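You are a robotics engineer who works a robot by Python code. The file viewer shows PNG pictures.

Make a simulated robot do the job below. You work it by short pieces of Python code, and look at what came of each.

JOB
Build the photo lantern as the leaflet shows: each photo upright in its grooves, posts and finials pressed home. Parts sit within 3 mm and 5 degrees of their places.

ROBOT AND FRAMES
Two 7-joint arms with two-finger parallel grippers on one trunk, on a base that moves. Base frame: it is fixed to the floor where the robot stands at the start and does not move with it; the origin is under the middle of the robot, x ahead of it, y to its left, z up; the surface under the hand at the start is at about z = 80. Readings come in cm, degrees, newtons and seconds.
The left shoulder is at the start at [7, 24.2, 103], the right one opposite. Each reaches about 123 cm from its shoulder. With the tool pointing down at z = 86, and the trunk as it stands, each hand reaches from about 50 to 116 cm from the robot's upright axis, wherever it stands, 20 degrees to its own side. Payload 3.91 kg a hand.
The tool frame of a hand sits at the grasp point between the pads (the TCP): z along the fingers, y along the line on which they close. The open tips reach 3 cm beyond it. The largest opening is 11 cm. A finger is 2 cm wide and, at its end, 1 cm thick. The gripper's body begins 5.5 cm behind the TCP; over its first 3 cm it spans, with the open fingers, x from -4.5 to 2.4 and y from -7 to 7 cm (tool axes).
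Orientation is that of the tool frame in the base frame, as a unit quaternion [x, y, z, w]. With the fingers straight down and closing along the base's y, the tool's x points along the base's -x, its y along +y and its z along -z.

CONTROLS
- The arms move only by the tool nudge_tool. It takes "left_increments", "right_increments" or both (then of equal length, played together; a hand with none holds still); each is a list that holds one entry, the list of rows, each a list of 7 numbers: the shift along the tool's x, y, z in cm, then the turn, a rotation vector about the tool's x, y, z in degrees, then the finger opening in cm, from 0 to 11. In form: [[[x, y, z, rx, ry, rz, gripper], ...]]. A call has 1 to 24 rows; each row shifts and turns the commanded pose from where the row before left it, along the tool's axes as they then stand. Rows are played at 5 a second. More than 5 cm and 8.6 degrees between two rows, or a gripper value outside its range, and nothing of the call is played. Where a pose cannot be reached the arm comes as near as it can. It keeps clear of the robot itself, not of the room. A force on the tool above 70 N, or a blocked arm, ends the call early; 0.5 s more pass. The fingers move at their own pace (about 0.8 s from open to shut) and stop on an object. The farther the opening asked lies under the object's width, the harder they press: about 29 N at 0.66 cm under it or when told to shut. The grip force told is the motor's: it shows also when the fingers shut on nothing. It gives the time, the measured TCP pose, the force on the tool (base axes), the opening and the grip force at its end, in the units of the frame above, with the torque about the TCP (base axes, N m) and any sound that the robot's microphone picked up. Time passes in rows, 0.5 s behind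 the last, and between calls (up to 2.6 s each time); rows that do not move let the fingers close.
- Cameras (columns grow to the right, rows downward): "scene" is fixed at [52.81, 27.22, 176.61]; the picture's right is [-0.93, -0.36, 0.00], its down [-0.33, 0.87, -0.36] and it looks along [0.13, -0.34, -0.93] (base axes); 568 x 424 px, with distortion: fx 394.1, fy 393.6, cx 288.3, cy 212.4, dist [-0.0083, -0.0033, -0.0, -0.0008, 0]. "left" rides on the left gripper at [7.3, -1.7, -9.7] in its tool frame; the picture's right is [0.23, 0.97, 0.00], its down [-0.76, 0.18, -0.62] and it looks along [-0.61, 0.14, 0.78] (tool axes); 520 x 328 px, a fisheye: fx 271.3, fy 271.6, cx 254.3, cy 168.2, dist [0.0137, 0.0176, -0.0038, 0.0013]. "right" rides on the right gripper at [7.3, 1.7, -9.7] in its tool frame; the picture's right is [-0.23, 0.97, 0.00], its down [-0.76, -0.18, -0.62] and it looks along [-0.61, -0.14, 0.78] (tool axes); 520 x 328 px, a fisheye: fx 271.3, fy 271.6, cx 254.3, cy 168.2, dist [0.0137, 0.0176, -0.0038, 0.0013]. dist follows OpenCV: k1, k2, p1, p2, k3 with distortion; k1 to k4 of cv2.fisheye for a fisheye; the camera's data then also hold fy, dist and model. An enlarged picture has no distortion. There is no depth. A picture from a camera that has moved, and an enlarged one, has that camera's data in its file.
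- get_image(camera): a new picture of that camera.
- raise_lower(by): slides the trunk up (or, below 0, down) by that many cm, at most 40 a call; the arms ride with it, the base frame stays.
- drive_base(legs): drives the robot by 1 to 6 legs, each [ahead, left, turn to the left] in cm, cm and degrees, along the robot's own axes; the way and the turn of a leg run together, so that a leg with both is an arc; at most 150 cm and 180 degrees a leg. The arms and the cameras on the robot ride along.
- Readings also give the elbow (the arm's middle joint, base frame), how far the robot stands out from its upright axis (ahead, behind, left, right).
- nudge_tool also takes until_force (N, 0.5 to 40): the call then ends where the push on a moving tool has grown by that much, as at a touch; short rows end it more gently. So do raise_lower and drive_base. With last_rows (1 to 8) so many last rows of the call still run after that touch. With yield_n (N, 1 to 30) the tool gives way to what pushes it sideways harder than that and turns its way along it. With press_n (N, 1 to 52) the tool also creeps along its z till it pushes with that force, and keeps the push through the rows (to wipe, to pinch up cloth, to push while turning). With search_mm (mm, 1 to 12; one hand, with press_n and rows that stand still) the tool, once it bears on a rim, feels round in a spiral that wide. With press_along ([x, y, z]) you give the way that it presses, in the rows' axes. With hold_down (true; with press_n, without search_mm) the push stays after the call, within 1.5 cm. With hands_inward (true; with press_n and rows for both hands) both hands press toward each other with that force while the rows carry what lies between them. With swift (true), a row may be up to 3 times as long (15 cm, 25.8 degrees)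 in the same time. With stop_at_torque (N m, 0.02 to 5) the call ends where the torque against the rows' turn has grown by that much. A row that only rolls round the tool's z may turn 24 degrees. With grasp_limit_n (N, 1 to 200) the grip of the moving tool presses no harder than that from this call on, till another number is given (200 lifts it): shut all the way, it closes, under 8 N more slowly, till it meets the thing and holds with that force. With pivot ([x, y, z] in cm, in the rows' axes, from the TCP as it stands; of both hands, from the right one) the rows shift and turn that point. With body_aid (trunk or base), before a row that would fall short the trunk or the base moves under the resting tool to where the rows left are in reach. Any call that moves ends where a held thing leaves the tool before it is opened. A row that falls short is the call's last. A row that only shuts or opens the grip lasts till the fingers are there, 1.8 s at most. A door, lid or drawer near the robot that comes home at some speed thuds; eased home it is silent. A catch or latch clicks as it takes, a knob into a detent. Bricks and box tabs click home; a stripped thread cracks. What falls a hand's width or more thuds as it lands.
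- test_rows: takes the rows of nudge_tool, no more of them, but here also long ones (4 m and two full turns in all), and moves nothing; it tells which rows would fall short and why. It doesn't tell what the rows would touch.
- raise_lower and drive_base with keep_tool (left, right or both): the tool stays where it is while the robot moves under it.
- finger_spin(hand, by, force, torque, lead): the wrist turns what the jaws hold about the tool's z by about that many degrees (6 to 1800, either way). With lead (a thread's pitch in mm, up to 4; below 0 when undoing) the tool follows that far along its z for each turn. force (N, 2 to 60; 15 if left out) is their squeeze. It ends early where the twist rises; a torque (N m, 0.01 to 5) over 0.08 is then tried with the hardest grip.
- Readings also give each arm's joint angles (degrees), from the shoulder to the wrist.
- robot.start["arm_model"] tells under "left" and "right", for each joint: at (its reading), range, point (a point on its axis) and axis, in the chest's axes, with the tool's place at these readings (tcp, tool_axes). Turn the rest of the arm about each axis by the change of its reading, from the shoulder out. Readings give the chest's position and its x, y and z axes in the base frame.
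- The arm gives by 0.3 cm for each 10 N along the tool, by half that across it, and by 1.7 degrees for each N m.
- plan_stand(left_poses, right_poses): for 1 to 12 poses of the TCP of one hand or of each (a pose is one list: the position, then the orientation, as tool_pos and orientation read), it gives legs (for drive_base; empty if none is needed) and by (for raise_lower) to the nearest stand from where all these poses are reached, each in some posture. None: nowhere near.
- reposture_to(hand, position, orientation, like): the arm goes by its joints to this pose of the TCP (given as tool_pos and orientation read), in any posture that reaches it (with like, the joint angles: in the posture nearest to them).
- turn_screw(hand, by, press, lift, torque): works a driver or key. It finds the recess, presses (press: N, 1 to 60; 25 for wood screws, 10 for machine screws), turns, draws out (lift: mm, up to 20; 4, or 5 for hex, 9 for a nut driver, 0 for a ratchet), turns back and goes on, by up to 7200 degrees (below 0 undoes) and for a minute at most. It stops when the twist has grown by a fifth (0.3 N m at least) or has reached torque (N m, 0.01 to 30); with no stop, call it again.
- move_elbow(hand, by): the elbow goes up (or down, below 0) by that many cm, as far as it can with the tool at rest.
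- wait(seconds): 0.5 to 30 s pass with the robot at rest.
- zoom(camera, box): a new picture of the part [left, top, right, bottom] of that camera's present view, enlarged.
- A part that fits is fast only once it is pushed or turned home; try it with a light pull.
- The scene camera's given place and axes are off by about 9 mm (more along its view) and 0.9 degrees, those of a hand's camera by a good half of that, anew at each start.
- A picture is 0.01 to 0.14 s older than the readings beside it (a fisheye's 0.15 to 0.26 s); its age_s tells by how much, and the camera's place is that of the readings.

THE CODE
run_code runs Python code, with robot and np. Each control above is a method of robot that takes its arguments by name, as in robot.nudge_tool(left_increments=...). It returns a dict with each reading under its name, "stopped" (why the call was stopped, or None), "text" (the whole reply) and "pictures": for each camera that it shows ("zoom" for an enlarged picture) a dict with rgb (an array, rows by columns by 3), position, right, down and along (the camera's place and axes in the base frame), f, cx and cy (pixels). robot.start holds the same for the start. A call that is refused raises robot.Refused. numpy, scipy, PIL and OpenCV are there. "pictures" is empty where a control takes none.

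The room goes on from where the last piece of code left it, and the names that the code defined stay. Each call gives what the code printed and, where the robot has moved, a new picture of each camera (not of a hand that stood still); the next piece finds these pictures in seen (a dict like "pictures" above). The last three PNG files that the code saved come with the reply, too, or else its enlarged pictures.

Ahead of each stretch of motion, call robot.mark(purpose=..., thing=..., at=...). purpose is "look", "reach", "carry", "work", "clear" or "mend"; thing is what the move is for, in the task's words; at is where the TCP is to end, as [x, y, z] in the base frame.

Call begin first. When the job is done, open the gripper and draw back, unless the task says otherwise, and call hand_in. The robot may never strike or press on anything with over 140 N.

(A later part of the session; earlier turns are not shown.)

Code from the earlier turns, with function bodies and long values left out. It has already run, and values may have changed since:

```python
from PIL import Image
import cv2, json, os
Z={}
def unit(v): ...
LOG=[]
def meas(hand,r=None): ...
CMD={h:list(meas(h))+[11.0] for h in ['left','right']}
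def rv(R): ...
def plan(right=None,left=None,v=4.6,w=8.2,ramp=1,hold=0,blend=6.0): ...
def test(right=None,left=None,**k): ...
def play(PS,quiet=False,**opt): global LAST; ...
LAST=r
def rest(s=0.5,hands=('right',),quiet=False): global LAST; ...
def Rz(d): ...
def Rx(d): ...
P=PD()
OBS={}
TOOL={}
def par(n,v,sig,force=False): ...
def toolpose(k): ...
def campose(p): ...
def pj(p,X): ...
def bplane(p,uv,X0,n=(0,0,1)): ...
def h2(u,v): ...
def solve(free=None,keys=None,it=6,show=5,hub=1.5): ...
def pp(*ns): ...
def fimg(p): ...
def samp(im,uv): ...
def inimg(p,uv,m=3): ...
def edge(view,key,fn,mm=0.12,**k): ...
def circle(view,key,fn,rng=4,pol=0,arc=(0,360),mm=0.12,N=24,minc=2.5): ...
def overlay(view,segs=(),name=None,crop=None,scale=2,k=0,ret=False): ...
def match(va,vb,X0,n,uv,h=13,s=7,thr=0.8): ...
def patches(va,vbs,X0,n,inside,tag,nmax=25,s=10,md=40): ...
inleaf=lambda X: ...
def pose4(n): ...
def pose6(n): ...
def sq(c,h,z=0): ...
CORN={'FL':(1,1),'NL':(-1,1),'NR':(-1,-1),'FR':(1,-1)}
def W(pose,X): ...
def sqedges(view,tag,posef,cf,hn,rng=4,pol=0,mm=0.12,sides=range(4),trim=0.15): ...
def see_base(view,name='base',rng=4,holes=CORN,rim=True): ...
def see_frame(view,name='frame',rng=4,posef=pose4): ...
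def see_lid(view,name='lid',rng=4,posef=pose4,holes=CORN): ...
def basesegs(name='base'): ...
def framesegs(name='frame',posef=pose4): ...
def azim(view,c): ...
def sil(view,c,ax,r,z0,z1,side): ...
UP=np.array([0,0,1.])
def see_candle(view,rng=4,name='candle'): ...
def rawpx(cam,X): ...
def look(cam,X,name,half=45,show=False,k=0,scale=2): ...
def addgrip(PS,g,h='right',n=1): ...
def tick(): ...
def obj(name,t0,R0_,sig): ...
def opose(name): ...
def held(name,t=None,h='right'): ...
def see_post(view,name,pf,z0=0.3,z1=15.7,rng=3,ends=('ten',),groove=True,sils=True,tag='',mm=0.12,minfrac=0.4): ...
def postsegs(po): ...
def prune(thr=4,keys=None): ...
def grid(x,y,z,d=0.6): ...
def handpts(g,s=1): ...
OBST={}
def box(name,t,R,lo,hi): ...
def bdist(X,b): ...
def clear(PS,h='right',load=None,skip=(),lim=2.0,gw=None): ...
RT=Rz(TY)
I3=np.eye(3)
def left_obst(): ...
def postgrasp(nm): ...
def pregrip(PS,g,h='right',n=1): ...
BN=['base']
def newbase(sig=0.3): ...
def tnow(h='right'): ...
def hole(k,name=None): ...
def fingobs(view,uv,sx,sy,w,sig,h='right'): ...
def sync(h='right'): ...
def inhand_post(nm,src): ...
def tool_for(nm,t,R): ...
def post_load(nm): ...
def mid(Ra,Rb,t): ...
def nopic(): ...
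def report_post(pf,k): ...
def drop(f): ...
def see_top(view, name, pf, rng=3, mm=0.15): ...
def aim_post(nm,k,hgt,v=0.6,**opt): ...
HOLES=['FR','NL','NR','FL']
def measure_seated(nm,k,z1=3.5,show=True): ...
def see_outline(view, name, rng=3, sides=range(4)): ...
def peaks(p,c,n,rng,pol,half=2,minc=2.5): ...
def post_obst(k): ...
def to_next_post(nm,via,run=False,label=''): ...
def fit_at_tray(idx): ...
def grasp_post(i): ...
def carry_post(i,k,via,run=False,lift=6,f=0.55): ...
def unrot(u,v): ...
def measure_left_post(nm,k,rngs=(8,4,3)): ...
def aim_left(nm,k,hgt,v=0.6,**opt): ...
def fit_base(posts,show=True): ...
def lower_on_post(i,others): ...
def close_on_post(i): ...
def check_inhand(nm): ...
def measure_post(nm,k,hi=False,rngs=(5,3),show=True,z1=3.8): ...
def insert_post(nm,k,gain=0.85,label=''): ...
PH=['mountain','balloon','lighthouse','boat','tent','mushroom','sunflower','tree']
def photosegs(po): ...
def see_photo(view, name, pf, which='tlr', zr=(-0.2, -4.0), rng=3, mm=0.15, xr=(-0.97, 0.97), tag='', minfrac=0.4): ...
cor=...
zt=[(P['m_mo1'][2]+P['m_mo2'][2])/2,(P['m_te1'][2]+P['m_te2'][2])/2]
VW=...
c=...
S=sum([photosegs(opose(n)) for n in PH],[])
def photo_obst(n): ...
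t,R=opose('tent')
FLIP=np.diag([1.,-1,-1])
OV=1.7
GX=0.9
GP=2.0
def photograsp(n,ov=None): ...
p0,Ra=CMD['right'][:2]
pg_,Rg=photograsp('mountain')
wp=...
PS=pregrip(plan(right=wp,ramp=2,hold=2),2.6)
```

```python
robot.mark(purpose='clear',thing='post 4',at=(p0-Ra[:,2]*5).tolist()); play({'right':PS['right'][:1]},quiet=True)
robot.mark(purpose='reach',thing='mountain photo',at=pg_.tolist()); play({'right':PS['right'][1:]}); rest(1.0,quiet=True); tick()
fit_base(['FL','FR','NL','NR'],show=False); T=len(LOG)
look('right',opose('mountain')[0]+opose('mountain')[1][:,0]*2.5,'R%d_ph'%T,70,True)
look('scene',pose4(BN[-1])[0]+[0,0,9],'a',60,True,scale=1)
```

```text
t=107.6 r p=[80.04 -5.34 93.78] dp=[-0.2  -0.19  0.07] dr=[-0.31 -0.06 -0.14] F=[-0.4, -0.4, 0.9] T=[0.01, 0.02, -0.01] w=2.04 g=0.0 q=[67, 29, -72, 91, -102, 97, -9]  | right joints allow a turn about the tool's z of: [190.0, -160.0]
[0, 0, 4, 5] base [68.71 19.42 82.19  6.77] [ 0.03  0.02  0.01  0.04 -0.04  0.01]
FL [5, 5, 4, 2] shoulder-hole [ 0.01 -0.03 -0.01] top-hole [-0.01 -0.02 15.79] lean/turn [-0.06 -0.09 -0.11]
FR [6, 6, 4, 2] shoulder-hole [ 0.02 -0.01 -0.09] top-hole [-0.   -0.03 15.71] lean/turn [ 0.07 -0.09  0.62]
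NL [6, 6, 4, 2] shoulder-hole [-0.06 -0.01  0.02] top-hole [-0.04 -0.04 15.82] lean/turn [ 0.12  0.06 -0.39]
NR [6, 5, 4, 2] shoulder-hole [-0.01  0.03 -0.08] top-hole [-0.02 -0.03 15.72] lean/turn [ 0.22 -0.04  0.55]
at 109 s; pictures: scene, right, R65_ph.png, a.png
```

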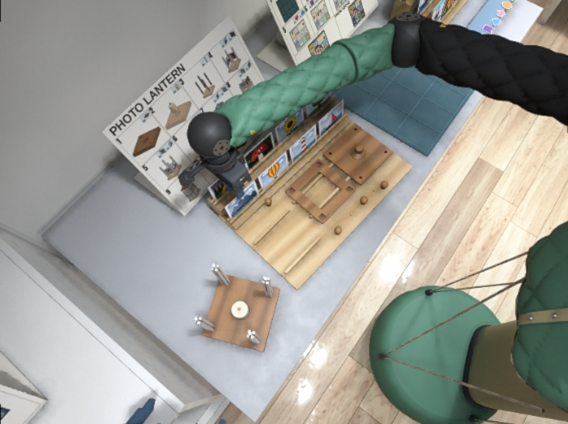

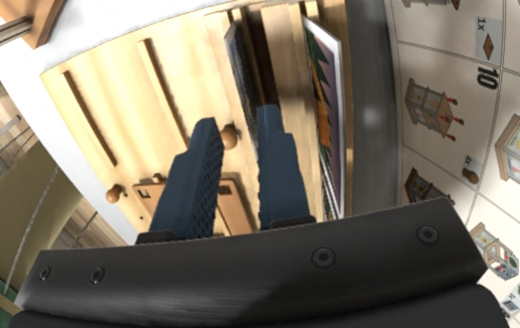

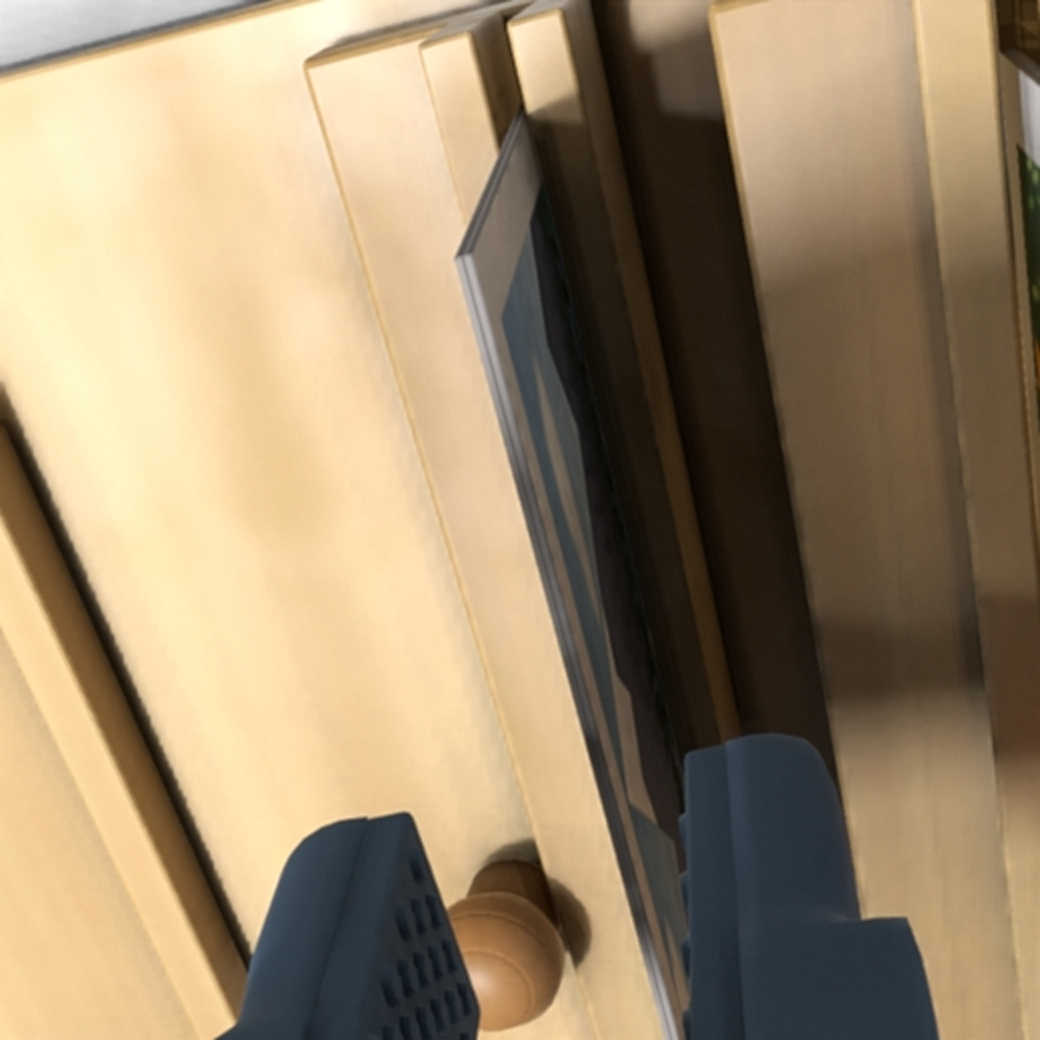

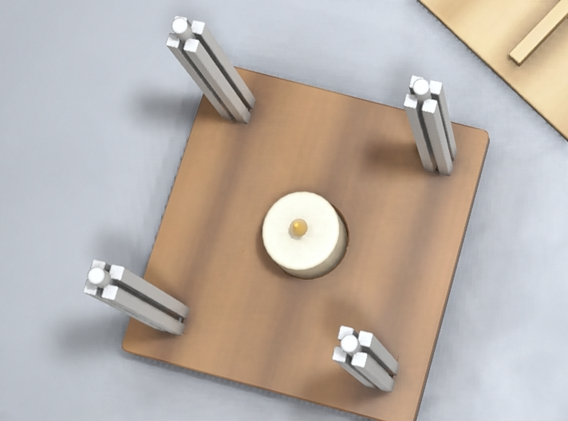

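```python
def rectify(view,po,side=1,w=300,h=228):
    a,H_=P['phw'][0],P['phh'][0]; xs=np.linspace(a,-a,w)*side; zs=np.linspace(0,-H_,h)
    G=np.stack([xs[None,:]+0*zs[:,None],np.full((h,w),side*0.07),zs[:,None]+0*xs[None,:]],-1)
    return np.clip(samp(fimg(Z[view]),pj(Z[view],W(po,G))),0,255).astype(np.uint8)
T=len(LOG); v='R%d_ph'%T
look('right',opose('tent')[0]+opose('tent')[1][:,0]*2,'R%d_te'%T,60); look('right',hole('NR'),'R%d_b'%T,40); look('right',W(pose4('frame'),[-5,5,0]),'R%d_fr'%T,45)
for rng in [8,4]:
    print(see_photo(v,'mountain',lambda:opose('mountain'),'tl',zr=(-.2,-5),xr=(-0.1,0.97),rng=rng),see_photo('R%d_te'%T,'tent',lambda:opose('tent'),'tl',rng=rng),see_frame('R%d_fr'%T,rng=rng))
    solve(free=['mountain','tent',tnow()],show=3)
pp(tnow(),'mountain')
po=opose('mountain'); back=rectify(v,po,-1); back=np.clip(back*2.2,0,255).astype(np.uint8)
def warp(view,quad,w=300,h=228):
    q=np.float32([unrot(*u) for u in quad]); M=cv2.getPerspectiveTransform(np.float32([[0,0],[w,0],[w,h],[0,h]]),q)
    return np.clip(cv2.warpPerspective(np.asarray(Z[view]['rgb']),M,(w,h),flags=cv2.INTER_CUBIC|cv2.WARP_INVERSE_MAP)*1.4,0,255).astype(np.uint8)
Image.fromarray(np.hstack([rectify('R_mo',po),back,warp('l4',[(607,250),(712,204),(701,306),(596,352)])])).save('ov.png')
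```

```text
1 1 4
fit: 29 obs, rms 0.96 worst [(('R65_ph', 'mountaint'), 2.6), (('R65_te', 'tentt'), 2.6), (('R_mo', 'mountainl'), 2.2)]
2 1 4
fit: 30 obs, rms 0.93 worst [(('R_mo', 'mountainl'), 2.6), (('R65_te', 'tentt'), 2.3), (('L1_ph', 'mountainl'), 2.2)]
  d_right65 [-0.006, 0.102, -0.006, 0.064, -0.114, 0.135] +- [0.02, 0.02, 0.03, 0.07, 0.05, 0.04]
  mountain [0.013, 0.019, -0.0, 0.618, 1.461, 0.22] +- [0.01, 0.01, 0.01, 0.15, 0.26, 0.08]
at 109 s; pictures: ov.png
```

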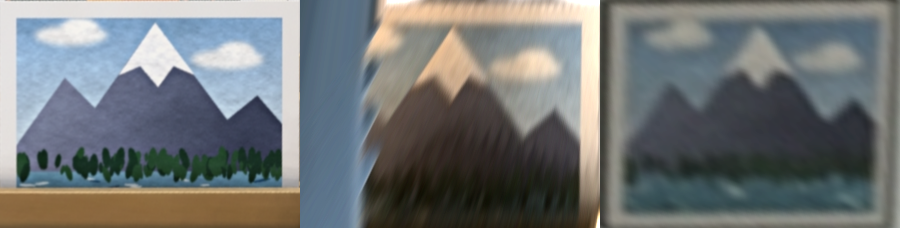

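```python
import time; t0=time.time(); prune(); solve(it=3,show=4); print(time.time()-t0); pp('scene','right','left',tnow(),BN[-1],'S','pL','pht','phw')
D=np.array([P[k] for k in TOOL if k.startswith('d_right')]); print('right deltas rms',D.std(0))
pg_,Rg=photograsp('mountain'); sync()
PS=plan(right=[(pg_,Rg,GP)],v=1.3,hold=1); clear(PS,lim=2)
r=play(addgrip(PS,0.0)); rest(); tick(); T=len(LOG)
look('right',opose('mountain')[0]+opose('mountain')[1][:,0]*2.5,'R%d_ph'%T,70,True,scale=1)
```

```text
fit: 1233 obs, rms 0.72 worst [(('R8_post', 'h0s11'), 3.9), (('L49_lo', 'base4NL0'), 3.7), (('R30_post', 'base3FR2'), 3.4), (('R4_NR', 'baseNR0'), 3.1)]
21.20949912071228
  scene [0.263, 0.547, 0.426, 0.912, -0.321, -0.11] +- [0.05, 0.05, 0.04, 0.03, 0.03, 0.02]
  right [-0.612, 0.496, 0.631, -0.094, 0.48, -0.347] +- [0.01, 0.01, 0.02, 0.03, 0.03, 0.02]
  left [0.272, -0.22, -0.336, -0.716, -0.217, 0.167] +- [0.02, 0.02, 0.03, 0.03, 0.03, 0.03]
  d_right65 [0.009, 0.07, -0.012, 0.028, -0.01, 0.02] +- [0.02, 0.02, 0.03, 0.07, 0.05, 0.05]
  base6 [68.693, 19.418, 82.199, 6.807] +- [0.01, 0.02, 0.01, 0.11]
  S [5.429] +- [0.0]
  pL [15.811] +- [0.01]
  pht [0.019] +- [0.01]
  phw [5.073] +- [0.01]
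right deltas rms [0.04 0.03 0.04 0.05 0.04 0.04]
5 rows; near: [(('finger', 'rail2'), (-0.14, 4)), (('finger', 'mountain'), (0.87, 1)), (('finger', 'tent'), (1.74, 4))]
t=110.2 r p=[79.88 -5.04 90.53] dp=[ 0.07 -0.03  0.11] dr=[0.05 0.27 0.11] F=[-1.0, 0.0, 1.9] T=[-0.07, -0.02, -0.02] w=0.04 g=27.6 q=[65, 28, -73, 90, -104, 95, -10]  | right joints allow a turn about the tool's z of: [190.0, -160.0]
t=110.7 r p=[79.89 -5.03 90.53] dp=[ 0.08 -0.02  0.11] dr=[-0.04  0.2   0.21] F=[-0.3, -1.2, 1.5] T=[-0.05, -0.03, -0.06] w=0.04 g=28.1 q=[65, 28, -74, 90, -104, 95, -10]
at 111 s; pictures: scene, right, R67_ph.png
```

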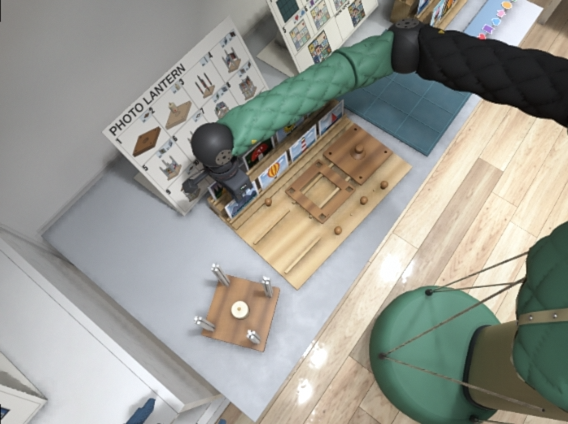

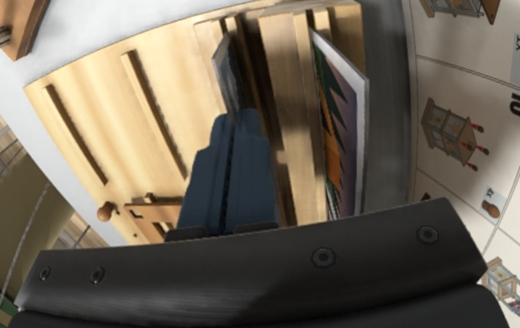

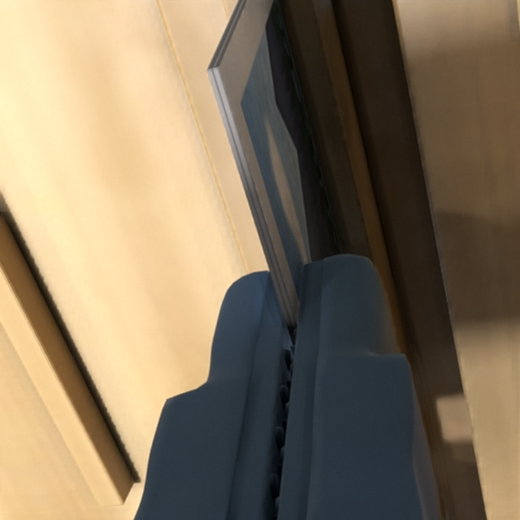

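```python
par('pht',0.065,.002,True); par('phw',5.05,.01,True)
SIDE={'left':((0,1),0),'right':((0,-1),0),'back':((1,0),90),'front':((-1,0),90)}
def slot(side,z,Bn=None):
    (a,b),yaw=SIDE[side]; t,R=pose4(Bn or BN[-1]); S=P['S'][0]
    return t+R@np.array([a*S,b*S,z]),R@Rz(yaw)
def inhand_photo(n):
    T,R=toolpose(tnow()); t,Rp=opose(n); t_=R.T@(t-T); R_=R.T@Rp
    y=np.array([0,-1.,0]); x=unit(R_[:,0]*[1,0,1]); t_[1]=0
    obj('h'+n,t_,np.c_[x,y,np.cross(x,y)],[.15,.03,.15,.25,1.0,.2]); OBST.pop(n,None); print('in hand',t_,x)
def photo_load(nm): return W(opose(nm),grid((-5.05,5.05),(-.07,.07),(-P['phh'][0],0)))
def lantern_obst():
    for k in CORN: post_obst(k)
    box('base',*pose4(BN[-1]),[-7.5,-7.5,-2],[7.5,7.5,0]); box('candle',*pose4(BN[-1]),[-1.7,-1.7,0],[1.7,1.7,5.1])
def carry_photo(n,side,via,run=False,hgt=17.9,f=0.6):
    nm='h'+n; sync(); p0,Ra=CMD['right'][:2]; ph,Rh=tool_for(nm,*slot(side,hgt+P['phh'][0]))
    wp=[(p0-Ra[:,2]*7,Ra,0.0,3),(np.array(via,float),mid(Ra,Rh,f),0.0,7),(ph+[0,0,2.5],Rh,0.0,2.2),(ph,Rh,0.0)]
    PS=plan(right=wp,ramp=2,hold=2)
    if not run: clear(PS,load=photo_load(nm),gw=0.2,skip=('rail1','rail2')); test(right=wp); return
    robot.mark(purpose='carry',thing=n+' photo',at=(ph-[0,0,hgt if len(PLACED)<4 else hgt-8]).tolist()); play(PS); rest(1.0,quiet=True)
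PLACED={}
inhand_photo('mountain'); lantern_obst(); carry_photo('mountain','left',[77,3,111]); nopic()
```

```text
in hand [-0.9   0.    1.42] [ 1.  0. -0.]
15 rows; near: [(('load', 'postFL'), (0.6, 12)), (('load', 'postNL'), (0.6, 12)), (('load', 'tray'), (1.25, 0)), (('load', 'balloon'), (1.25, 0)), (('load', 'fin3'), (1.91, 0))]
12 rows: every row is in reach
at 111 s; pictures: scene
```

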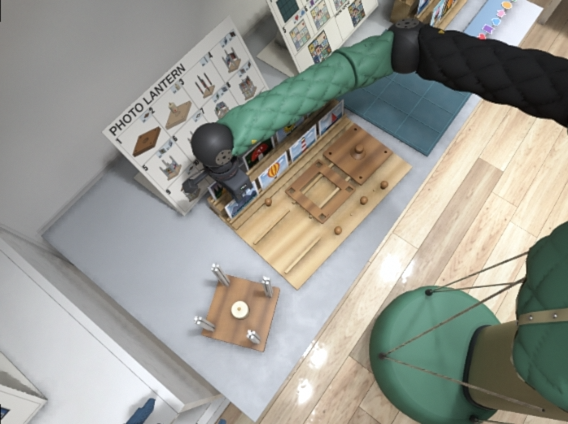

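```python
carry_photo('mountain','left',[77,3,111],True,hgt=18.1); tick(); T=len(LOG); hp=held('hmountain'); t,R=hp()
look('left',t-R[:,2]*6.5,'L%d_ph'%T,70,True,k=2); look('right',W(hp(),[4,0,-6]),'R%d_ph'%T,55,True); look('scene',t-R[:,2]*7,'S%d'%T,50,True,scale=1)
```

```text
t=114.1 r p=[ 69.05  25.13 109.22] dp=[ 0.1   0.21 -0.1 ] dr=[0.   0.09 0.19] F=[-0.7, -0.1, -0.1] T=[0.0, 0.03, 0.01] w=0.04 g=27.9 q=[84, 4, -81, 91, -96, 98, 79]  | right joints allow a turn about the tool's z of: [100.0, -250.0]
at 115 s; pictures: scene, right, L69_ph.png, R69_ph.png, S69.png
```

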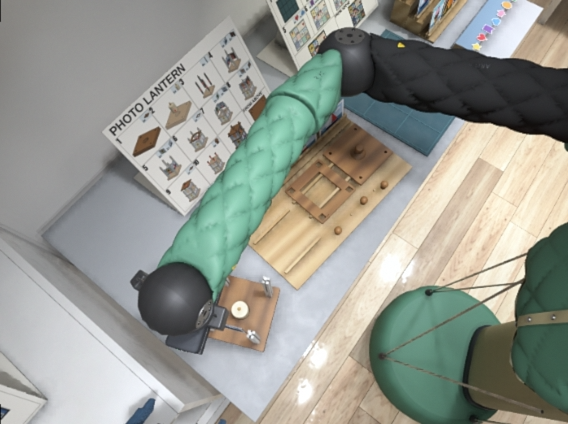

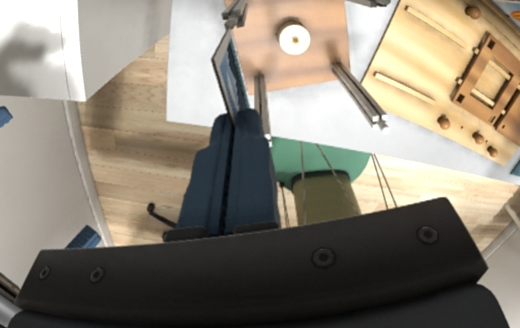

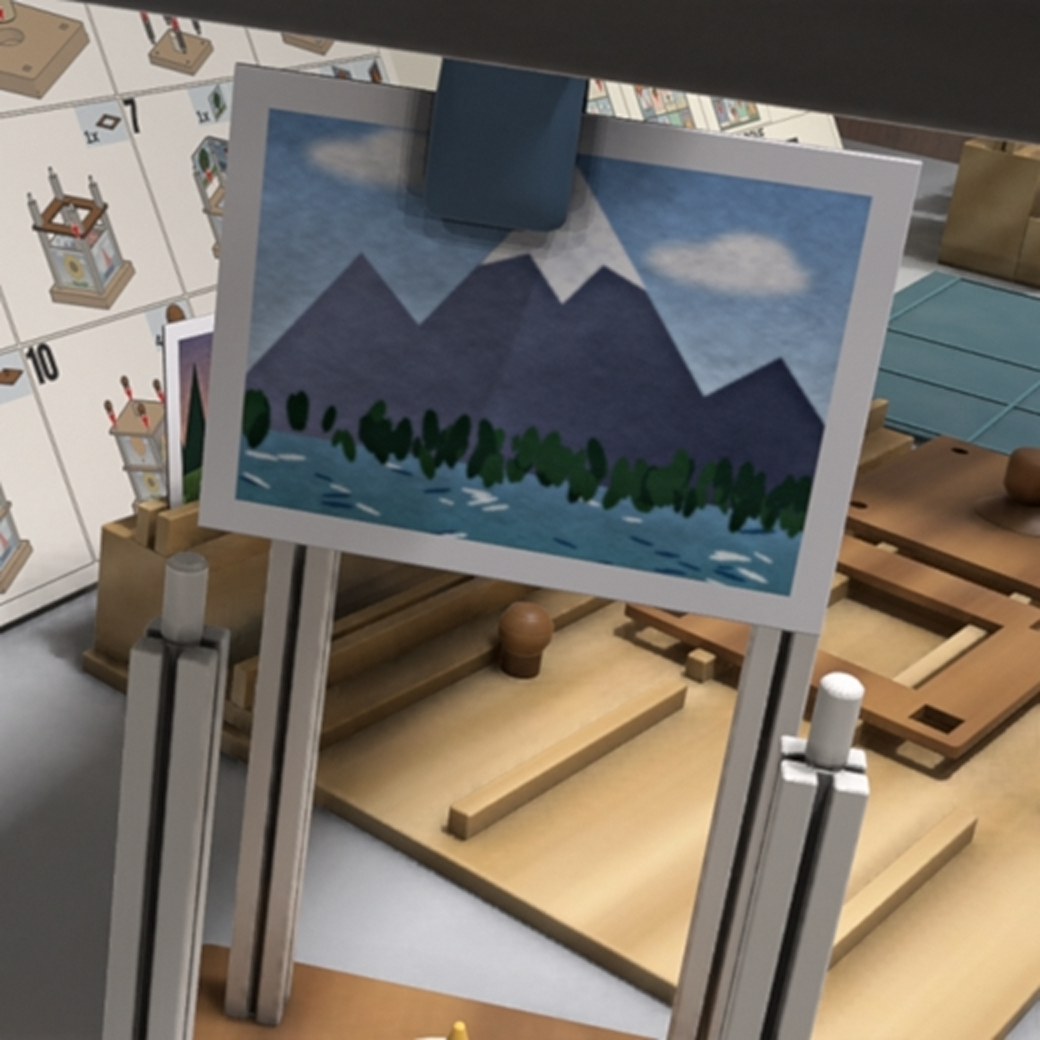

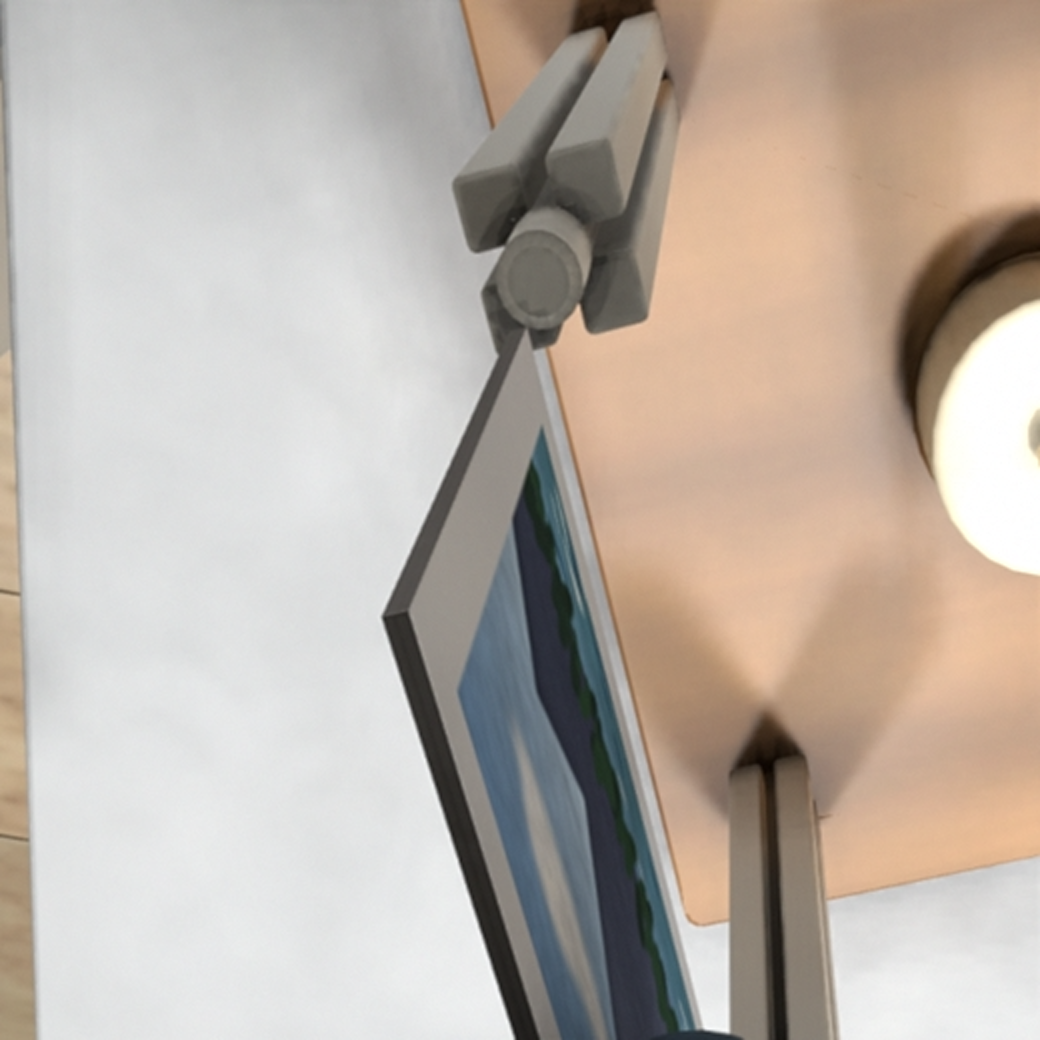

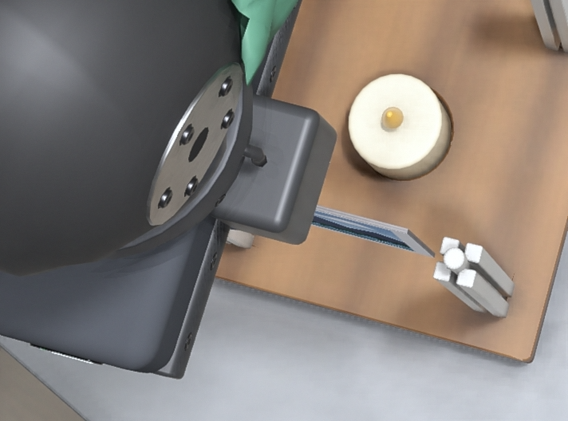

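```python
OCC={}
def set_occ(extra={}):
    OCC.clear(); Bn=BN[-1]; Rb=pose4(Bn)[1]
    for k in CORN:
        OCC['post'+k]=(hole(k),Rb,np.array([-.78,-.78,0]),np.array([.78,.78,15.9])); OCC['pin'+k]=(hole(k),Rb,np.array([-.36,-.36,15.8]),np.array([.36,.36,17.4]))
    for h,s in (('right',1),('left',-1)):
        p,R=meas(h); g=LAST[h+'_grip_width']/2
        for i,(lo,hi) in enumerate([([-1.1,g-.05,-5.5],[1.1,g+1.2,3.1]),([-1.1,-g-1.2,-5.5],[1.1,-g+.05,3.1]),([-1.1,g,-5.5],[1.1,g+1.65,0.6]),([-1.1,-g-1.65,-5.5],[1.1,-g,0.6]),([-2.4,-7,-13],[2.4,7,-5.4]),([-4.7,-2.5,-13],[-2.4,2.5,-7]),([-5,-5,-25],[5,5,-13])]):
            OCC[h+str(i)]=(p,R,np.array(lo,float),np.array(hi,float))
        OCC[h+'cam']=(p,R,np.array([5.8,min(.3*s,3.9*s),-12.6]),np.array([10,max(.3*s,3.9*s),-8.3]))
    p,R=meas('right'); wr=p-R[:,2]*19; el=np.array(LAST['right_elbow']); z=unit(el-wr); x=unit(np.cross(z,UP))
    OCC['forearm']=(wr,np.c_[x,np.cross(z,x),z],np.array([-5,-5,0.]),np.array([5,5,50.]))
    for n,(side,z) in PLACED.items():
        OCC[n]=(*slot(side,z),np.array([-5.05,-.15,-P['phh'][0]]),np.array([5.05,.15,0.05]))
    for k,v in {**FIXED_OCC(),**extra}.items(): OCC[k]=(v[0],v[1],np.array(v[2],float),np.array(v[3],float))
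FIXED_OCC=lambda:{}
def visible(p,X,skip=()):
    C=campose(p)[0]; vis=np.ones(len(X),bool)
    for n,(t,R,lo,hi) in OCC.items():
        if n in skip or n==p['cam']+'cam': continue
        o=(C-t)@R; d=(X-C)@R; d=np.where(abs(d)<1e-9,1e-9,d); a=(lo-o)/d; b=(hi-o)/d
        t0=np.minimum(a,b).max(1); t1=np.maximum(a,b).min(1); vis&=~((t0<t1)&(t1>0)&(t0<1-0.25/np.linalg.norm(X-C,axis=1)))
    return vis
edge0=edge if 'edge0' not in globals() else edge0
SKIP=[()]
def edge(view,key,fn,**k):
    p=Z[view]
    if OCC and p['t']==len(LOG):
        A,B_=fn(); s=np.linspace(0,1,41); X=A+s[:,None]*(B_-A); v=visible(p,X,SKIP[0])&inimg(p,pj(p,X))
        if not v.all():
            best=(0,0); i=0
            while i<41:
                j=i
                while j<41 and v[j]: j+=1
                if j-i>best[1]-best[0]: best=(i,j)
                i=j+1
            if best[1]-best[0]<6: OBS.pop((view,key),None); return False
            a,b=s[best[0]],s[best[1]-1]; f0=fn
            def fn():
                A,B_=f0(); return A+a*(B_-A),A+b*(B_-A)
    return edge0(view,key,fn,**k)
par('phb',0.5,.05); par('pinc',0.3,.03)
def see_lantern(view,Bn,rng=3,z0=9,posts=CORN,outline=True):
    n=0; p=Z[view]
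    for k in posts:
        pf=lambda k=k:(hole(k,Bn),pose4(Bn)[1]); SKIP[0]=('post'+k,); c=campose(p)[0]-hole(k,Bn); steep=c[2]>2.2*np.hypot(c[0],c[1])
        if p['cam']=='left' or not steep: n+=see_post(view,'fix'+k,pf,z0=z0,z1=15.5,rng=rng,ends=(),mm=0.15)
        if steep:
            n+=see_top(view,'fix'+k,pf,rng=rng)
            X=hole(k,Bn)+[0,0,17.3]
            if p['cam']!='scene' and visible(p,X+np.array([[.3,0,0],[-.3,0,0],[0,.3,0],[0,-.3,0]]),('pin'+k,)).all():
                a=azim(view,X); n+=circle(view,'fixpin'+k,lambda k=k:(hole(k,Bn)+[0,0,P['pL'][0]+P['pinL'][0]-0.1],P['pinr'][0],I3),rng,arc=(a+110,a+250),N=10,mm=0.2)
        else:
            SKIP[0]=('post'+k,'pin'+k); n+=see_post(view,'fix'+k,pf,rng=rng,ends=('pin',),groove=False,sils=False,mm=0.15)
    SKIP[0]=()
    if outline: n+=see_outline(view,Bn,rng)
    return n
def see_card(view,name,pf,rng=3,skip=('held',)):
    p=Z[view]; t,R=pf(); c=(campose(p)[0]-t)@R; sy=np.sign(c[1]); n=0; SKIP[0]=skip; h=P['phh'][0]
    graz=abs(c[1])/np.linalg.norm(c+[0,0,h/2])
    n+=see_photo(view,name,pf,'lr',zr=(-0.3,-h+0.3),rng=rng); 
    for tag,xr in (('a',(0.03,0.98)),('b',(-0.98,-0.03))): n+=see_photo(view,name,pf,'tb',xr=xr,rng=rng,tag=tag)
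    if graz>0.08:
        def X(x,z): return [x*(P['phw'][0]-P['phb'][0]),sy*P['pht'][0],-P['phb'][0] if z else -P['phh'][0]+P['phb'][0]]
        for tag,a,b in (('il',(1,0),(1,1)),('ir',(-1,0),(-1,1)),('iba',(0,0),(1,0)),('ibb',(0,0),(-1,0)),('ita',(0,1),(1,1)),('itb',(0,1),(-1,1))):
            n+=edge(view,name+tag,lambda a=a,b=b:tuple(W(pf(),[X(*a),X(*b)])),rng=rng,pol=1,inner=W(pf(),[0,0,-h/2]),trim=0.04,mm=0.12,minfrac=0.45)
    SKIP[0]=(); return n
def report_card(pf,side):
    t,R=slot(side,0); a,h=P['phw'][0],P['phh'][0]; Cn=(W(pf(),[[a,0,-h],[-a,0,-h]])-t)@R
    print('corners (along, across, height): cam end',Cn[0]-[a,0,0],'other',Cn[1]+[a,0,0],'turn',rv(R.T@pf()[1])); return Cn
def measure_card(n,side,rngs=(7,4,2.5),new=True,extra=(),newb=False,show=True):
    nm='h'+n
    if new: tick()
    T=len(LOG); hp=held(nm); t,R=hp(); Bn=newbase(0.1) if newb else BN[-1]; st,sR=slot(side,15.8); h=P['phh'][0]
    vs=['L%d_ph'%T,'L%d_a'%T,'L%d_b'%T,'R%d_ph'%T,'R%d_w'%T,'S%d'%T,'S%d_b'%T]
    look('left',t-R[:,2]*5.5,vs[0],70); look('left',st+sR[:,0]*5+[0,0,0.5],vs[1],35); look('left',st-sR[:,0]*5+[0,0,0.5],vs[2],35)
    look('right',W(hp(),[4,0,-5]),vs[3],55); look('right',pose4(Bn)[0]+[0,0,14],vs[4],100); look('scene',st,vs[5],47); look('scene',pose4(Bn)[0]+[0,0,8],vs[6],60)
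    for rng in rngs:
        set_occ({'held':(*hp(),[-5.1,-.12,-h-.05],[5.1,.12,.05])})
        c=[(see_lantern(v,Bn,min(rng,4) if v[0]!='R' else rng),see_card(v,nm,hp,rng if v[0]!='S' else min(rng,4)) if v not in (vs[4],vs[6]) else 0) for v in vs]
        res=solve(free=[nm,tnow(),tnow('left')]+([Bn] if newb else [])+list(extra),keys=[k for k in OBS if k[0]=='link' and k[1]==Bn or k[0] in Z and Z[k[0]]['t']==T],show=None)
    print(c,'hand',P[nm],'base',P[Bn],'worst',sorted([(round(float(abs(v).max()),1),kk) for kk,v in res.items()])[-3:]); Cn=report_card(hp,side)
    segs=photosegs(hp())+[W((hole(k),pose4(Bn)[1]),sq((0,0),0.7,15.8)) for k in CORN]; ims=[]
    for v,X,kk,hw in ((vs[1],st+sR[:,0]*5,2,120),(vs[2],st-sR[:,0]*5,2,120),(vs[3],st+sR[:,0]*5,0,120),(vs[5],st-sR[:,0]*5,0,60)):
        u=np.clip(pj(Z[v],X+[0,0,0.8]),hw,np.array(Z[v]['rgb'].shape[1::-1])-hw).astype(int)
        ims.append(cv2.resize(overlay(v,segs,crop=(u[0]-hw,u[1]-hw,u[0]+hw,u[1]+hw),k=kk,scale=240//hw,ret=True),(330,330),interpolation=cv2.INTER_AREA))
    Image.fromarray(np.hstack(ims)).save('ov.png') if show else nopic()
    return Cn
Cn=measure_card('mountain','left',rngs=(10,6,4,2.5),new=False,extra=['phh','phb','pinL'],newb=True); pp('phh','phb','pinL')
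```

```text
[(20, 10), (9, 4), (10, 4), (7, 6), (16, 0), (4, 3), (9, 0)] hand [ 0.06  0.   -0.04 -0.11 -0.1  -0.08] base [68.68 19.4  82.2   6.89] worst [(2.1, ('R69_ph', 'fixpinFL')), (2.4, ('L69_ph', 'hmountainr')), (3.6, ('R69_w', 'fixpinFL'))]
corners (along, across, height): cam end [ 0.17  0.15 18.1 ] other [ 0.17  0.13 18.14] turn [0.09 0.27 0.16]
  phh [7.571] +- [0.01]
  phb [0.563] +- [0.0]
  pinL [1.544] +- [0.02]
at 115 s; pictures: ov.png
```

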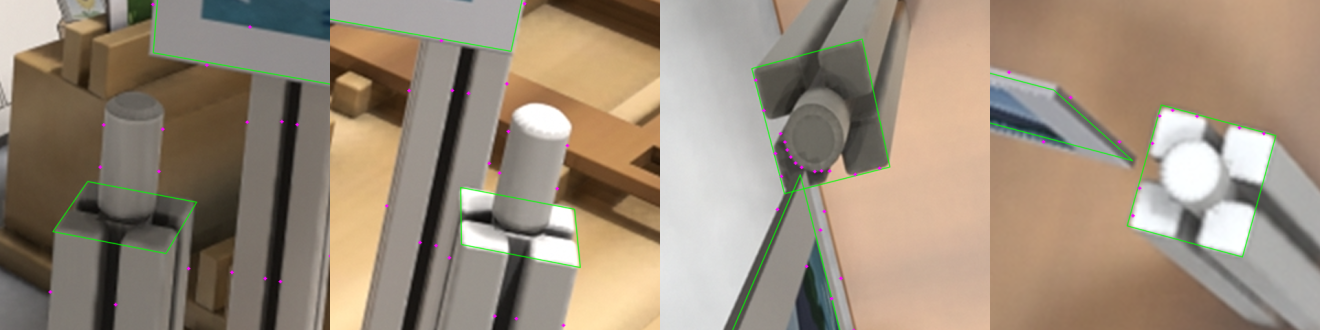

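```python
par('pinL',1.5,.01,True); par('phh',7.57,.01,True); par('phb',0.563,.005,True)
def aim_card(n,side,h1,h2_,rot=True,gain=1.0,step=0.3,uf=3,quiet=False):
    # shift onto the slot's line by height h1, then straight down to h2_
    nm='h'+n; sync(); p0,R0_,_=CMD['right']; t,R=held(nm)(); st,sR=slot(side,0); h=P['phh'][0]; bot=t-R[:,2]*h
    Rn=(sR@R.T@R0_) if rot else R0_; d=(st-bot)*[gain,gain,0]
    def at(hh): return bot*[1,1,0]+d+[0,0,st[2]+hh]-Rn@R0_.T@(bot-p0)
    h0=bot[2]-st[2]; L=[(at((h0+h1)/2),Rn,0.0),(at(h1),Rn,0.0)]
    N=max(1,int(np.ceil((h1-h2_)/step))); L+=[(at(hh),Rn,0.0) for hh in np.linspace(h1,h2_,N+1)[1:]]
    r=play({'right':L},until_force=uf,quiet=quiet); rest(quiet=True); return r
r=aim_card('mountain','left',17.6,16.15); Cn=measure_card('mountain','left',rngs=(5,3))
```

```text
t=116.5 r p=[ 68.78  24.61 108.49] dp=[-0.09 -0.28  1.19] dr=[ 0.01 -0.05 -0.27] F=[0.2, -0.5, 0.1] T=[0.0, 0.04, 0.02] w=0.04 g=27.9 q=[83, 5, -82, 92, -97, 98, 80] 
STOPPED: stopped in row 5 (right hand): the force on the tool changed by as much as was asked; the commanded pose now lies on the row's line, as far along as the tool got | right joints allow a turn about the tool's z of: [90.0, -250.0] / stopped in row 5 (right hand): the force on the tool changed by as much as was asked; the commanded pose now lies on the row's line, as far along as the tool got
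[(19, 12), (5, 4), (6, 3), (7, 7), (16, 0), (4, 3), (7, 0)] hand [ 0.05  0.   -0.08  0.2  -0.19 -0.08] base [68.68 19.4  82.2   6.89] worst [(5.1, ('L71_a', 'fixFLs-1-1')), (8.2, ('L71_ph', 'fixNLpin-1')), (8.5, ('L71_ph', 'fixNLs1-1'))]
corners (along, across, height): cam end [-0.06 -0.1  17.33] other [-0.06 -0.02 17.32] turn [ 0.45 -0.02 -0.43]
at 117 s; pictures: scene, right, ov.png
```

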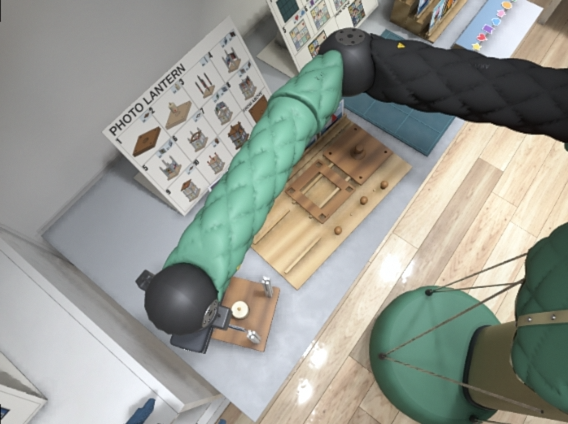

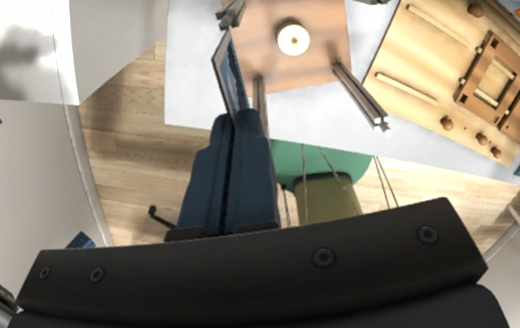

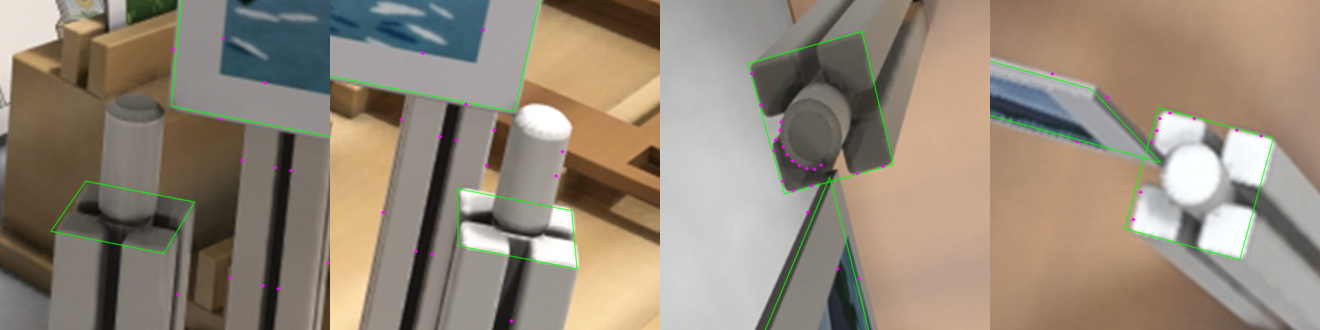

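```python
def nudge_card(side,along,across,downs,uf=3,lift=0.0):
    p0,R_,_=CMD['right']; sR=slot(side,0)[1]; d=sR@np.array([along,across,0])
    L=[(p0+d+[0,0,lift],R_,0.0)]*2+[(p0+d-[0,0,z],R_,0.0) for z in downs]
    r=play({'right':L},until_force=uf); rest(quiet=True); return r
sync(); r=nudge_card('left',0.06,0.05,np.arange(0.15,1.1,0.15),lift=0.03); Cn=measure_card('mountain','left',rngs=(5,3))
```

```text
t=118.5 r p=[ 68.95  24.87 108.49] dp=[0.07 0.06 1.1 ] dr=[-0.16  0.16  0.16] F=[-0.4, 0.4, -1.0] T=[0.01, -0.02, 0.01] w=0.04 g=28.1 q=[83, 5, -82, 92, -97, 98, 80] 
STOPPED: stopped in row 5 (right hand): the force on the tool changed by as much as was asked; the commanded pose now lies on the row's line, as far along as the tool got | right joints allow a turn about the tool's z of: [100.0, -250.0] / stopped in row 5 (right hand): the force on the tool changed by as much as was asked; the commanded pose now lies on the row's line, as far along as the tool got
[(21, 12), (9, 4), (9, 4), (7, 6), (16, 0), (4, 3), (8, 0)] hand [ 0.06 -0.01 -0.1   0.05 -0.15  0.12] base [68.68 19.4  82.2   6.89] worst [(3.3, ('R73_ph', 'hmountainab')), (5.1, ('R73_w', 'fixpinFL')), (7.9, ('L73_ph', 'fixNLs1-1'))]
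corners (along, across, height): cam end [ 0.02 -0.09 17.29] other [ 0.03 -0.01 17.28] turn [ 0.28 -0.04 -0.45]
at 119 s; pictures: scene, ov.png
```

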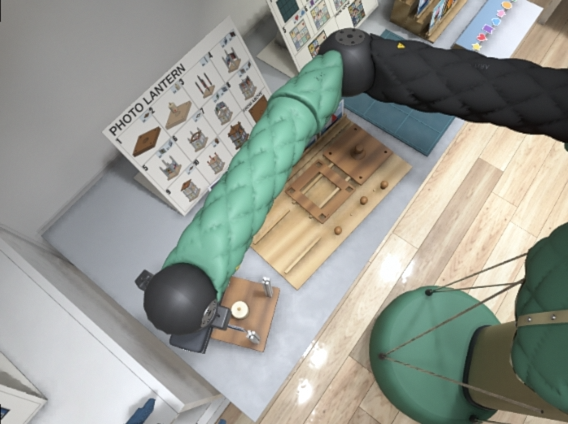

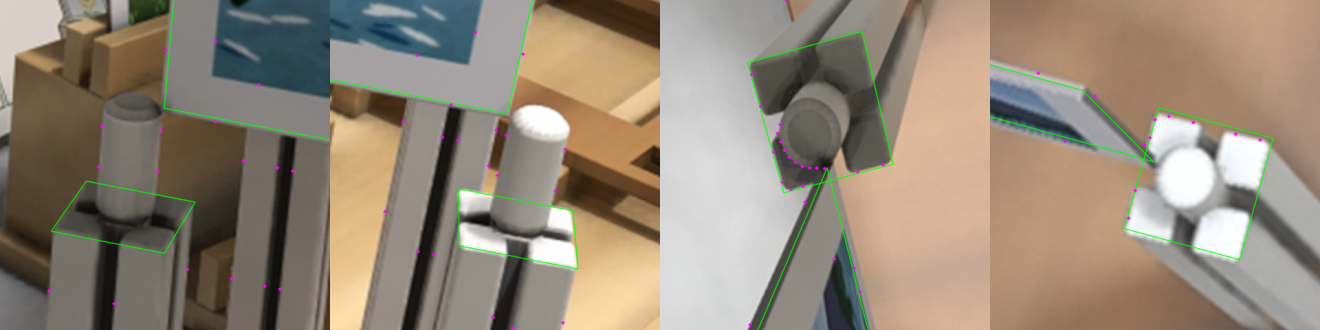

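```python
def card_pose(n,side,along,across,hh):
    # tool pose that puts the held photo's lower edge there (relative to the present fit)
    st,sR=slot(side,hh+P['phh'][0]); return tool_for('h'+n,st+sR@np.array([along,across,0]),sR)
def card_path(n,side,pts,uf=3,**o):
    sync(); L=[(*card_pose(n,side,*p),0.0) for p in pts]
    r=play({'right':L},until_force=uf,**o); rest(quiet=True); return r
r=card_path('mountain','left',[(0,-0.25,17.45),(0,-0.45,17.45),(0,-0.45,17.1),(0,-0.45,16.7),(0,-0.45,16.3),(0,-0.4,16.15),(0,-0.25,16.15),(0,-0.1,16.15),(0,0,16.15)])
Cn=measure_card('mountain','left',rngs=(6,3))
```

```text
t=121.2 r p=[ 68.88  24.93 107.23] dp=[ 0.02  0.04 -0.02] dr=[-0.17 -0.12 -0.02] F=[0.0, 0.1, -0.6] T=[0.03, -0.03, -0.01] w=0.04 g=28.6 q=[83, 4, -82, 92, -98, 97, 79]  | right joints allow a turn about the tool's z of: [100.0, -250.0]
[(17, 12), (7, 4), (8, 4), (7, 6), (18, 0), (4, 3), (8, 0)] hand [ 0.06 -0.01 -0.07  0.02 -0.09  0.22] base [68.68 19.4  82.2   6.89] worst [(3.3, ('R75_w', 'fixpinFL')), (3.8, ('R75_ph', 'hmountainab')), (7.6, ('L75_ph', 'fixNLs1-1'))]
corners (along, across, height): cam end [ 0.01  0.05 16.16] other [ 0.01  0.04 16.13] turn [-0.26 -0.15  0.01]
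at 122 s; pictures: scene, right, ov.png
```

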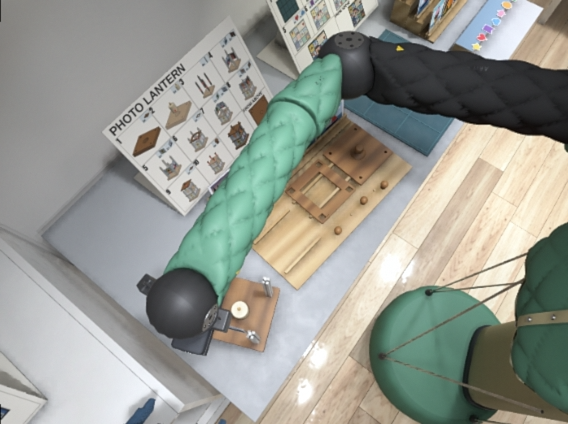

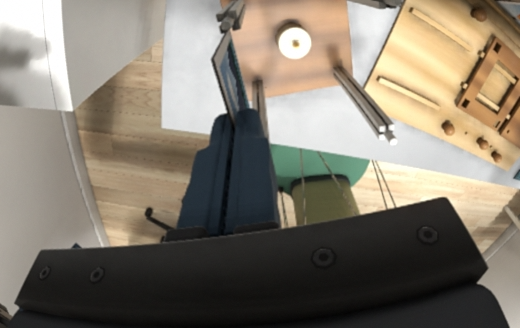

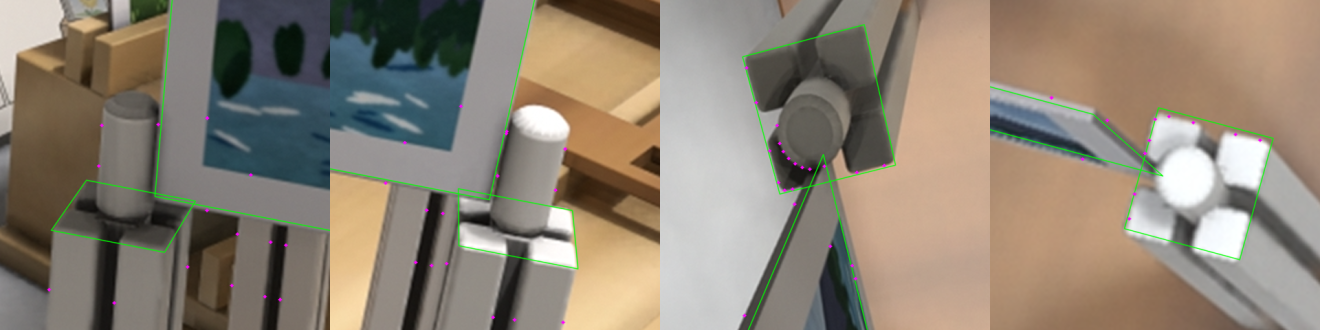

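```python
robot.mark(purpose='work',thing='mountain photo',at=card_pose('mountain','left',0,0,0)[0].tolist())
r=card_path('mountain','left',[(0.01,0,h) for h in [16.05,15.9,15.75,15.6,15.4,15.1,14.6,14,13,12,11,10]])
tick(); report_card(held('hmountain'),'left')
look('left',slot('left',14)[0],'a',60,True,k=2,scale=1)
```

```text
t=125.5 r p=[ 68.92  24.77 101.24] dp=[ 0.05 -0.11  0.12] dr=[ 0.36  0.09 -0.11] F=[0.2, 1.5, -0.6] T=[-0.01, -0.03, 0.03] w=0.04 g=27.9 q=[79, 5, -85, 91, -101, 94, 79]  | right joints allow a turn about the tool's z of: [100.0, -250.0]
corners (along, across, height): cam end [ 0.04 -0.07 10.13] other [ 0.04 -0.05 10.11] turn [ 0.36 -0.07 -0.11]
at 126 s; pictures: scene, right, a.png
```

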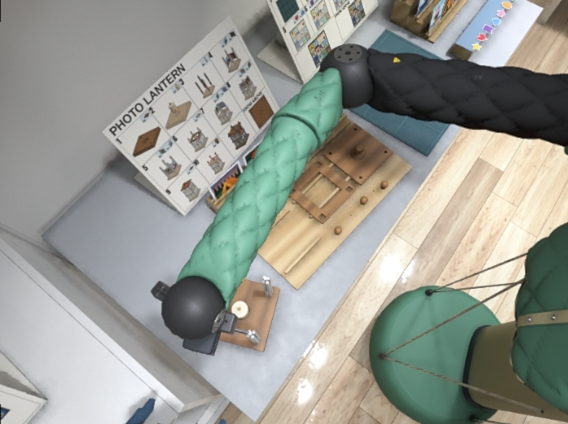

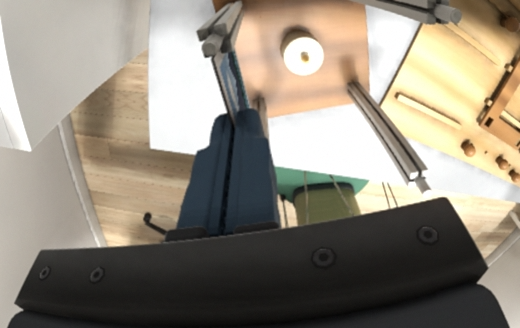

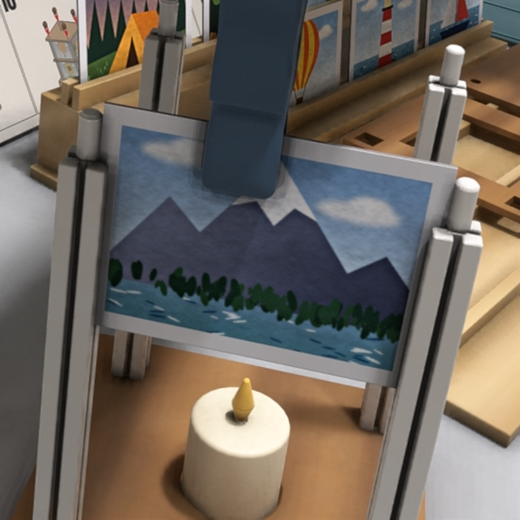

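```python
def slide_down(dist,uf=4):
    p0,R_,_=CMD['right']; zs=list(np.arange(1,dist-0.7,1.0))+list(np.arange(dist-0.6,dist+0.45,0.2))
    PS={'right':[(p0-[0,0,z],R_,0.0) for z in zs]}; return PS
PS=slide_down(10.0); clear(PS,lim=2,gw=0.2); r=play(PS,until_force=4); rest(); tick(); report_card(held('hmountain'),'left')
look('left',slot('left',5)[0],'a',60,True,k=2,scale=1)
```

```text
15 rows; near: [(('cam', 'postFL'), (0.51, 14)), (('body', 'postNL'), (0.96, 14)), (('body', 'postFL'), (1.49, 9))]
t=131.4 r p=[68.89 24.82 91.22] dp=[ 0.02 -0.06  0.5 ] dr=[ 0.25 -0.03 -0.11] F=[0.8, 0.4, 0.8] T=[0.01, 0.02, 0.0] w=0.04 g=27.6 q=[74, 5, -90, 89, -106, 88, 77] 
STOPPED: stopped in row 15 (right hand): the force on the tool changed by as much as was asked; the commanded pose now lies on the row's line, as far along as the tool got | right joints allow a turn about the tool's z of: [100.0, -250.0] / stopped in row 15 (right hand): the force on the tool changed by as much as was asked; the commanded pose now lies on the row's line, as far along as the tool got
t=131.9 r p=[68.87 24.83 91.22] dp=[-0.02  0.01  0.  ] dr=[0. 0. 0.] F=[0.4, -0.3, 0.4] T=[-0.06, 0.02, -0.01] w=0.04 g=28.1 q=[74, 5, -90, 89, -106, 88, 77]  
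corners (along, across, height): cam end [ 0.01 -0.02  0.11] other [0.01 0.   0.09] turn [ 0.25 -0.06 -0.11]
at 132 s; pictures: scene, right, a.png
```

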